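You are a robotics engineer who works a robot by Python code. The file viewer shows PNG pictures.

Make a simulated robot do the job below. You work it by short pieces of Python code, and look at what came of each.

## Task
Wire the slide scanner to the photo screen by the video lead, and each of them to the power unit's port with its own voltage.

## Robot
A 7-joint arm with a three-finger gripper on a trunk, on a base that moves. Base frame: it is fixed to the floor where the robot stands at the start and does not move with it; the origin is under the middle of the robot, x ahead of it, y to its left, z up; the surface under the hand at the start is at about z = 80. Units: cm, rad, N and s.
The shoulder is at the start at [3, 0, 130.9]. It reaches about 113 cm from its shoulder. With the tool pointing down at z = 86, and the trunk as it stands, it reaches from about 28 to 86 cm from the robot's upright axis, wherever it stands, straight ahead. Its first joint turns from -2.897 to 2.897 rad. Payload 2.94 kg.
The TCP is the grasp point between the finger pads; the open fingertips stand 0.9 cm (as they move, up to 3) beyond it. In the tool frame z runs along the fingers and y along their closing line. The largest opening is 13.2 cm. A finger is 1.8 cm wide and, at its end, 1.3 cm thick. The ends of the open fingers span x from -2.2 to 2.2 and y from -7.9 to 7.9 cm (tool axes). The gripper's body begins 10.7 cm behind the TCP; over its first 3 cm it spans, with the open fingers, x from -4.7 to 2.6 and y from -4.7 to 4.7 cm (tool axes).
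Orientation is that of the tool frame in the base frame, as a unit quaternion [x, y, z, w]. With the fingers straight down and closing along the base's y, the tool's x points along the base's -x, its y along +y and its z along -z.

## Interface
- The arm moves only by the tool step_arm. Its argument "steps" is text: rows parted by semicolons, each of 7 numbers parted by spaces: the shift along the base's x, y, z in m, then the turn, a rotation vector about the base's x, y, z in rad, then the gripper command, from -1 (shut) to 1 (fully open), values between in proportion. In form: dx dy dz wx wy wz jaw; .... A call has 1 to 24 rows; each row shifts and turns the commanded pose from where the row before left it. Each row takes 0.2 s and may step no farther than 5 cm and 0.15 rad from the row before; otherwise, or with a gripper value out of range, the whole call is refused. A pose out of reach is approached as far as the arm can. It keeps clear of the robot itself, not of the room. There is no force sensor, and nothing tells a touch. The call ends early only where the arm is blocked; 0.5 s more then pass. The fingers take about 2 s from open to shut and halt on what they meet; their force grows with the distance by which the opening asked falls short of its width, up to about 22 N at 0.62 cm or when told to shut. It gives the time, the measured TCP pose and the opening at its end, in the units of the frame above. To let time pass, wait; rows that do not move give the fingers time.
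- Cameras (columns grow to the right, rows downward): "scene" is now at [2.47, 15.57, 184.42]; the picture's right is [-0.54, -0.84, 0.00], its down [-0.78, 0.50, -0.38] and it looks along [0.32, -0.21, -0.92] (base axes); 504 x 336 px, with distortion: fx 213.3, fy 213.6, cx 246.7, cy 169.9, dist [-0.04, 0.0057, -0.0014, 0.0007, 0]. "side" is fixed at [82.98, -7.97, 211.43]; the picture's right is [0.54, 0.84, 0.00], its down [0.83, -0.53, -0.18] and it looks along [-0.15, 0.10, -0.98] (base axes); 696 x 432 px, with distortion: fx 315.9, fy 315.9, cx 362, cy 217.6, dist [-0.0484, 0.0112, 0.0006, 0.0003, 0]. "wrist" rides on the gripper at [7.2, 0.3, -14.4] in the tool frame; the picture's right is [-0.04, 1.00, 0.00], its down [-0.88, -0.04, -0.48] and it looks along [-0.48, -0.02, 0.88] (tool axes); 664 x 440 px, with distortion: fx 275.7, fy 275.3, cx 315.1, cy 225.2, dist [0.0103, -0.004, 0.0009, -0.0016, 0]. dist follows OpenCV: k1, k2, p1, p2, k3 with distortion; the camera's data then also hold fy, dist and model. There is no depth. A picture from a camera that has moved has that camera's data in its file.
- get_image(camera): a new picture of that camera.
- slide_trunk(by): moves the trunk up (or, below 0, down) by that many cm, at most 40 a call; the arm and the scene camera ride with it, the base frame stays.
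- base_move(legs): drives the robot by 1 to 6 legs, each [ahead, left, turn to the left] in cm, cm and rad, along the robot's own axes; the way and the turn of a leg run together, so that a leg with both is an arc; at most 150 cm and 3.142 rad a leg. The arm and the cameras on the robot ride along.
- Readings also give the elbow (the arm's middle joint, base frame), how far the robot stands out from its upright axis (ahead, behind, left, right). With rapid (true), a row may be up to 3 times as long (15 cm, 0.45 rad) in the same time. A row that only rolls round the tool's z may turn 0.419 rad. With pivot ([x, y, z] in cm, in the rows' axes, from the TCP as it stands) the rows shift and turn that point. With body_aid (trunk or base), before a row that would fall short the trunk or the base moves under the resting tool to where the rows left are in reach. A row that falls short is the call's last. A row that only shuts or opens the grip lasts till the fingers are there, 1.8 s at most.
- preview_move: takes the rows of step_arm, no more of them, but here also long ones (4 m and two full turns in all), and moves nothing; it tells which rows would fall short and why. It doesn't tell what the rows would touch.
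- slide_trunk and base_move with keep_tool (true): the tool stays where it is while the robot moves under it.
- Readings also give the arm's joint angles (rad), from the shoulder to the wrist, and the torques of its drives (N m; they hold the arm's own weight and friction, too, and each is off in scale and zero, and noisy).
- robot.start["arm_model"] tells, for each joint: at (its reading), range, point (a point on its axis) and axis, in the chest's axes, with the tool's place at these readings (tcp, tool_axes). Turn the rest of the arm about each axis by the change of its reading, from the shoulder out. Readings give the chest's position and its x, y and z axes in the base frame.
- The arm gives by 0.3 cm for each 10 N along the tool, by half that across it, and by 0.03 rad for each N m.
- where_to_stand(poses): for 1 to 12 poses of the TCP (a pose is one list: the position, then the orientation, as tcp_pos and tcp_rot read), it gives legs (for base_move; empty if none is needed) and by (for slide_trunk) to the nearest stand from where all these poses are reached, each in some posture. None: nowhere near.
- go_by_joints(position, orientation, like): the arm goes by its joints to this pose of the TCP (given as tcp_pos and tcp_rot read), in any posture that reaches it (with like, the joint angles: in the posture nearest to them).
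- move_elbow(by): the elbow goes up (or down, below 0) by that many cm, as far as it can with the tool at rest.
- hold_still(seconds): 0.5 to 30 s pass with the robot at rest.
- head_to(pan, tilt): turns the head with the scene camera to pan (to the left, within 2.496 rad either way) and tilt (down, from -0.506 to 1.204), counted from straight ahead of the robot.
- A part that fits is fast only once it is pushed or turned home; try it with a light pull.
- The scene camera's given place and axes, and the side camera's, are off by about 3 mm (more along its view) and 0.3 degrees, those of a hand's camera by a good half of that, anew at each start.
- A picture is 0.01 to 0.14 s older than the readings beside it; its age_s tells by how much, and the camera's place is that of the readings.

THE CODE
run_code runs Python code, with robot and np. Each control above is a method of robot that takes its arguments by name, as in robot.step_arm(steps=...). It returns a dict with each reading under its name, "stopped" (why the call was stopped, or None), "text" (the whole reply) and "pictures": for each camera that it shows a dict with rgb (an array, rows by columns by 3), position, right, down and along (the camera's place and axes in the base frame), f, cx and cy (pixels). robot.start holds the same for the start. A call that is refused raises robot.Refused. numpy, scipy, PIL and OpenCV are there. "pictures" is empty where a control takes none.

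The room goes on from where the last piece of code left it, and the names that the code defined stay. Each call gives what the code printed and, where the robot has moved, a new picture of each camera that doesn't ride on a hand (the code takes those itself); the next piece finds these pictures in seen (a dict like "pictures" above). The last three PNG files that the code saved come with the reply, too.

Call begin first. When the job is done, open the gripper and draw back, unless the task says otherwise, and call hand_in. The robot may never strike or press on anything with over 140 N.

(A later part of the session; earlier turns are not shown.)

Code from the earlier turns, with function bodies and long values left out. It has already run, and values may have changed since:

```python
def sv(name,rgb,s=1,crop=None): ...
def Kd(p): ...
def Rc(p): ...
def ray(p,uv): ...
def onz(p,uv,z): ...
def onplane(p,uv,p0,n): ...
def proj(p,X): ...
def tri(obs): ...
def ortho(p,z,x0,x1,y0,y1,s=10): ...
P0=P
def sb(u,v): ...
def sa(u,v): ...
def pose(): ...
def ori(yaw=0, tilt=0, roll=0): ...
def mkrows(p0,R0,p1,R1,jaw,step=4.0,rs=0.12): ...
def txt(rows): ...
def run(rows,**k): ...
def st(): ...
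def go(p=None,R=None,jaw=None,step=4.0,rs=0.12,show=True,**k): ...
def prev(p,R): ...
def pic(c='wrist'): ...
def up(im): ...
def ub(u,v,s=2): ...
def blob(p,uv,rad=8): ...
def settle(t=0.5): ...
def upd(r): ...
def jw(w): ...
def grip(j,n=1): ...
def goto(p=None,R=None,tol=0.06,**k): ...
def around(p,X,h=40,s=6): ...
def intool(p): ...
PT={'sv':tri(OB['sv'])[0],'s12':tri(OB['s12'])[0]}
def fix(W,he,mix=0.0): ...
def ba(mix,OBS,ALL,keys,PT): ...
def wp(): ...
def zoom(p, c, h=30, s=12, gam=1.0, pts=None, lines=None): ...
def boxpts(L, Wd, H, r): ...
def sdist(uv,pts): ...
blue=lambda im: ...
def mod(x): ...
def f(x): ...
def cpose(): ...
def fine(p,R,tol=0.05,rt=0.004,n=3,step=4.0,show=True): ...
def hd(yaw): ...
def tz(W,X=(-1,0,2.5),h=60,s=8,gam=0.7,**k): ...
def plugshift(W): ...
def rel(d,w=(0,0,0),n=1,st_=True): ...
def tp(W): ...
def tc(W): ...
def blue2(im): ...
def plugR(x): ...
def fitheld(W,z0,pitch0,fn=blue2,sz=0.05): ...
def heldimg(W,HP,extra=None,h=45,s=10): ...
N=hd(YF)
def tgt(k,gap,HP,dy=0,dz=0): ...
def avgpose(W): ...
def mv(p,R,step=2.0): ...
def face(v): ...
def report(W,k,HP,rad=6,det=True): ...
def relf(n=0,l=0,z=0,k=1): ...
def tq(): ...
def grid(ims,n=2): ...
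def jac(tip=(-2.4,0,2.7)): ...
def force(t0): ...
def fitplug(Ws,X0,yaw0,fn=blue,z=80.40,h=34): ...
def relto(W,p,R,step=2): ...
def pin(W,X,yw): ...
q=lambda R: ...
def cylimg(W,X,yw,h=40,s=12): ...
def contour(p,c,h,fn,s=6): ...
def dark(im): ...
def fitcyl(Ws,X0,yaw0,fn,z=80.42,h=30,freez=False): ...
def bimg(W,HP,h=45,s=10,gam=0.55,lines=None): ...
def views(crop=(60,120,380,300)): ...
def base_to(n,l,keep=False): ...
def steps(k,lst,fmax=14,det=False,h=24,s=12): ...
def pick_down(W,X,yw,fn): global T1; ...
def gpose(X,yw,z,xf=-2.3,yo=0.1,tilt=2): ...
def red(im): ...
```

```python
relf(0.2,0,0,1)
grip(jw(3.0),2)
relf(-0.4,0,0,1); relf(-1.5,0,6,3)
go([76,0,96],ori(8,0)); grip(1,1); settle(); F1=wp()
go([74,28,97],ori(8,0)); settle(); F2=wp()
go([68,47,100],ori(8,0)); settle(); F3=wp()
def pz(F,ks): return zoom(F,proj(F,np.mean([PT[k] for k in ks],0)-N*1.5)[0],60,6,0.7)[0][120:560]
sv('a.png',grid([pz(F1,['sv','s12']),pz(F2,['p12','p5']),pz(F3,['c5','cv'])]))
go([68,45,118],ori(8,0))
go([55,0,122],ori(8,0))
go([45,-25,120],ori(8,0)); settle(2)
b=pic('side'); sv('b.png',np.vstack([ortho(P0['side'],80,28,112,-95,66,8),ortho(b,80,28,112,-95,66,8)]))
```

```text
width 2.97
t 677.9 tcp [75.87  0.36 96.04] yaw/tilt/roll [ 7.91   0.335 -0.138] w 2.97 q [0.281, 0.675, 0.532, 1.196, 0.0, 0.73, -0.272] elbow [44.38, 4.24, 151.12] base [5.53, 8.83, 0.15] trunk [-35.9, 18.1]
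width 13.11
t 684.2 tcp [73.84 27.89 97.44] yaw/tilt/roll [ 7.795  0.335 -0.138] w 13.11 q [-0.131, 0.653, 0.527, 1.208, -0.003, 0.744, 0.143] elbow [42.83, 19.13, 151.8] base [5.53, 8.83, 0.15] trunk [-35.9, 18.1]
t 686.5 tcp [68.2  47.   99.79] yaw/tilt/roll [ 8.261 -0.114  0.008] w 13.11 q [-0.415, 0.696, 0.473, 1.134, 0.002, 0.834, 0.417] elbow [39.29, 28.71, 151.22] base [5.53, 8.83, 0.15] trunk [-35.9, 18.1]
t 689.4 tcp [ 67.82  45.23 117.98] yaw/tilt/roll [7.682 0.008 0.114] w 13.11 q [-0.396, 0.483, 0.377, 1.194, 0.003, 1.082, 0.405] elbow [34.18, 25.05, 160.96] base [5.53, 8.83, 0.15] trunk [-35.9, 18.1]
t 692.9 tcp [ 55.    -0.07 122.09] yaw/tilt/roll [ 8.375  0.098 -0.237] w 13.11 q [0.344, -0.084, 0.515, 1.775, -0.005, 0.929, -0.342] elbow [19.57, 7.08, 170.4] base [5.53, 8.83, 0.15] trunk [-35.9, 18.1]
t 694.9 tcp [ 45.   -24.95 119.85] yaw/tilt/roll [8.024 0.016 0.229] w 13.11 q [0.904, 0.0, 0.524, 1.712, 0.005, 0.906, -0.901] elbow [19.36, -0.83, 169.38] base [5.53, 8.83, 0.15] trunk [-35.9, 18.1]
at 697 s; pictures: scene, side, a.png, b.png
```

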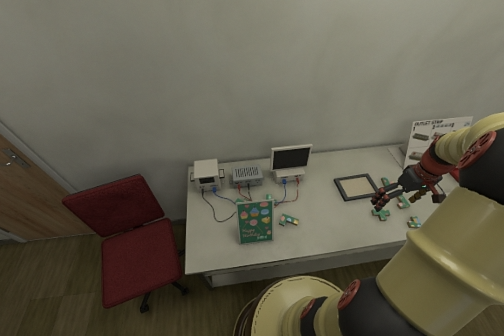

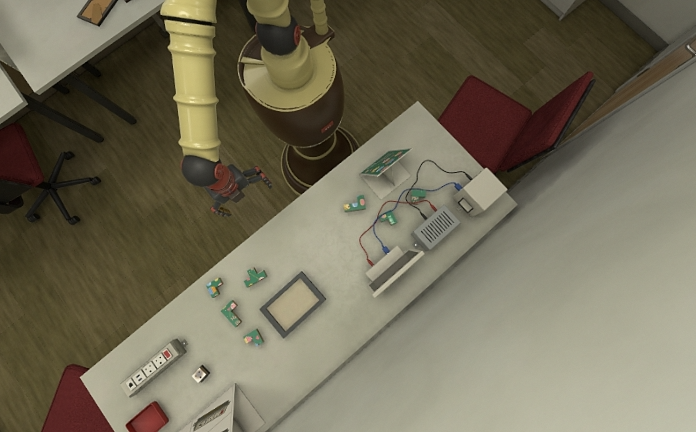

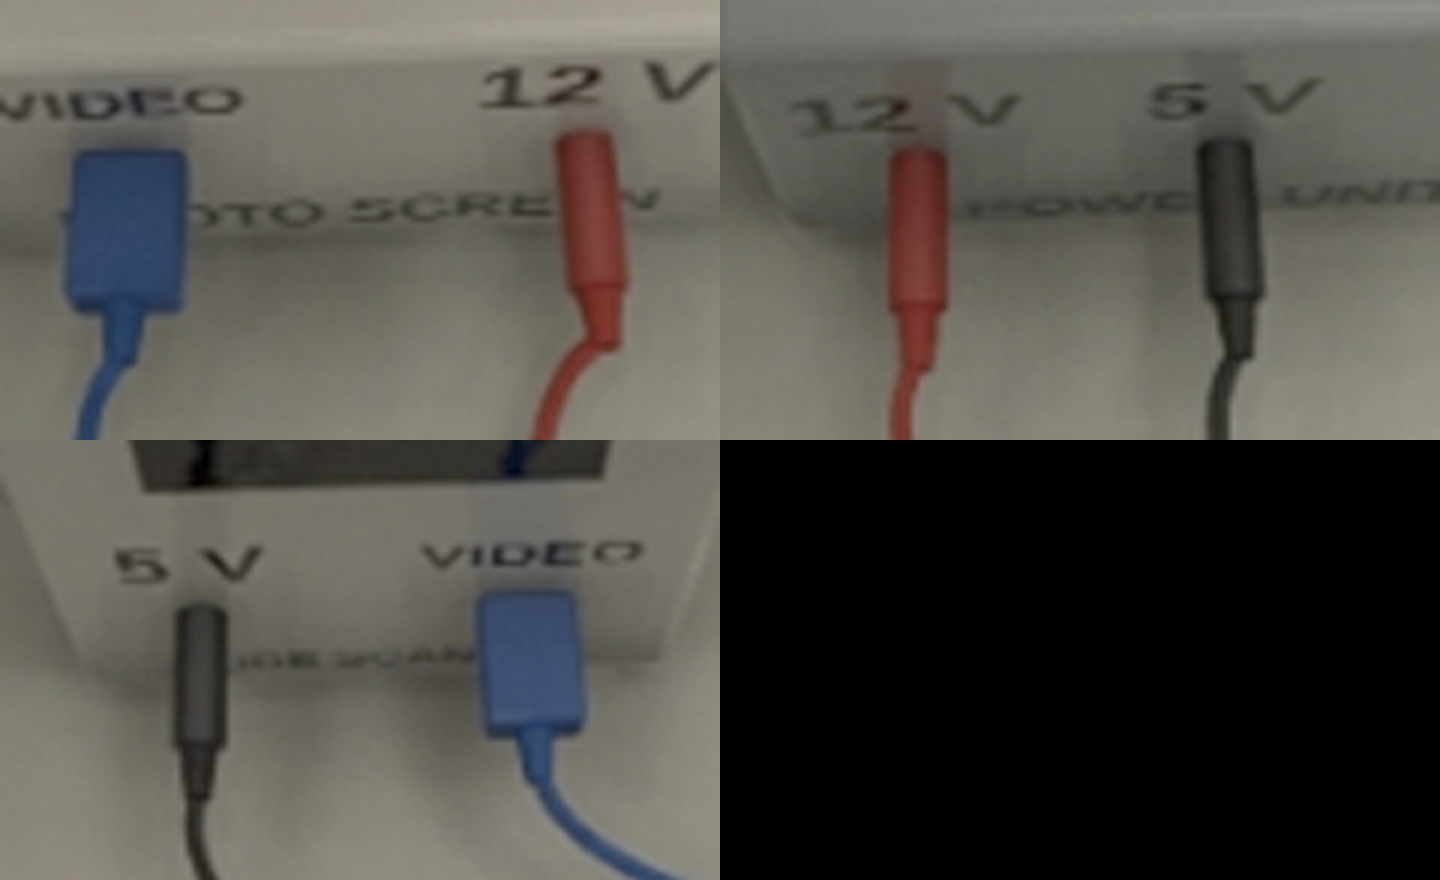

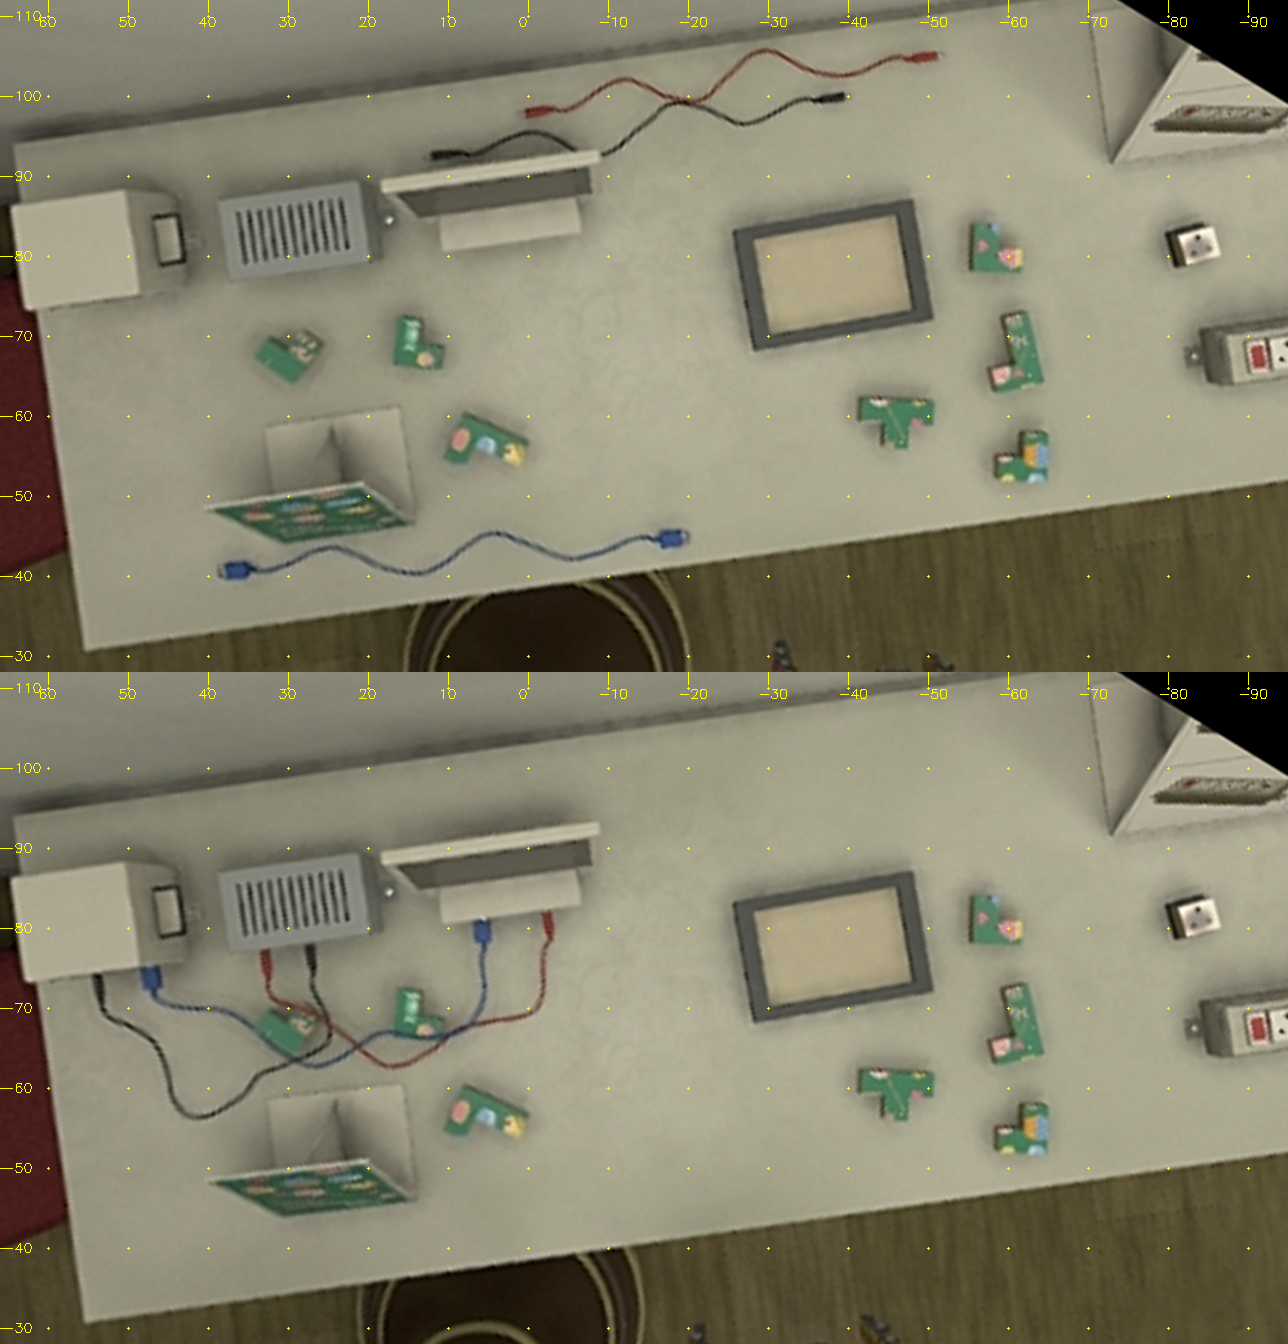

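Request:
hand_in()

```text
Handed in.
```

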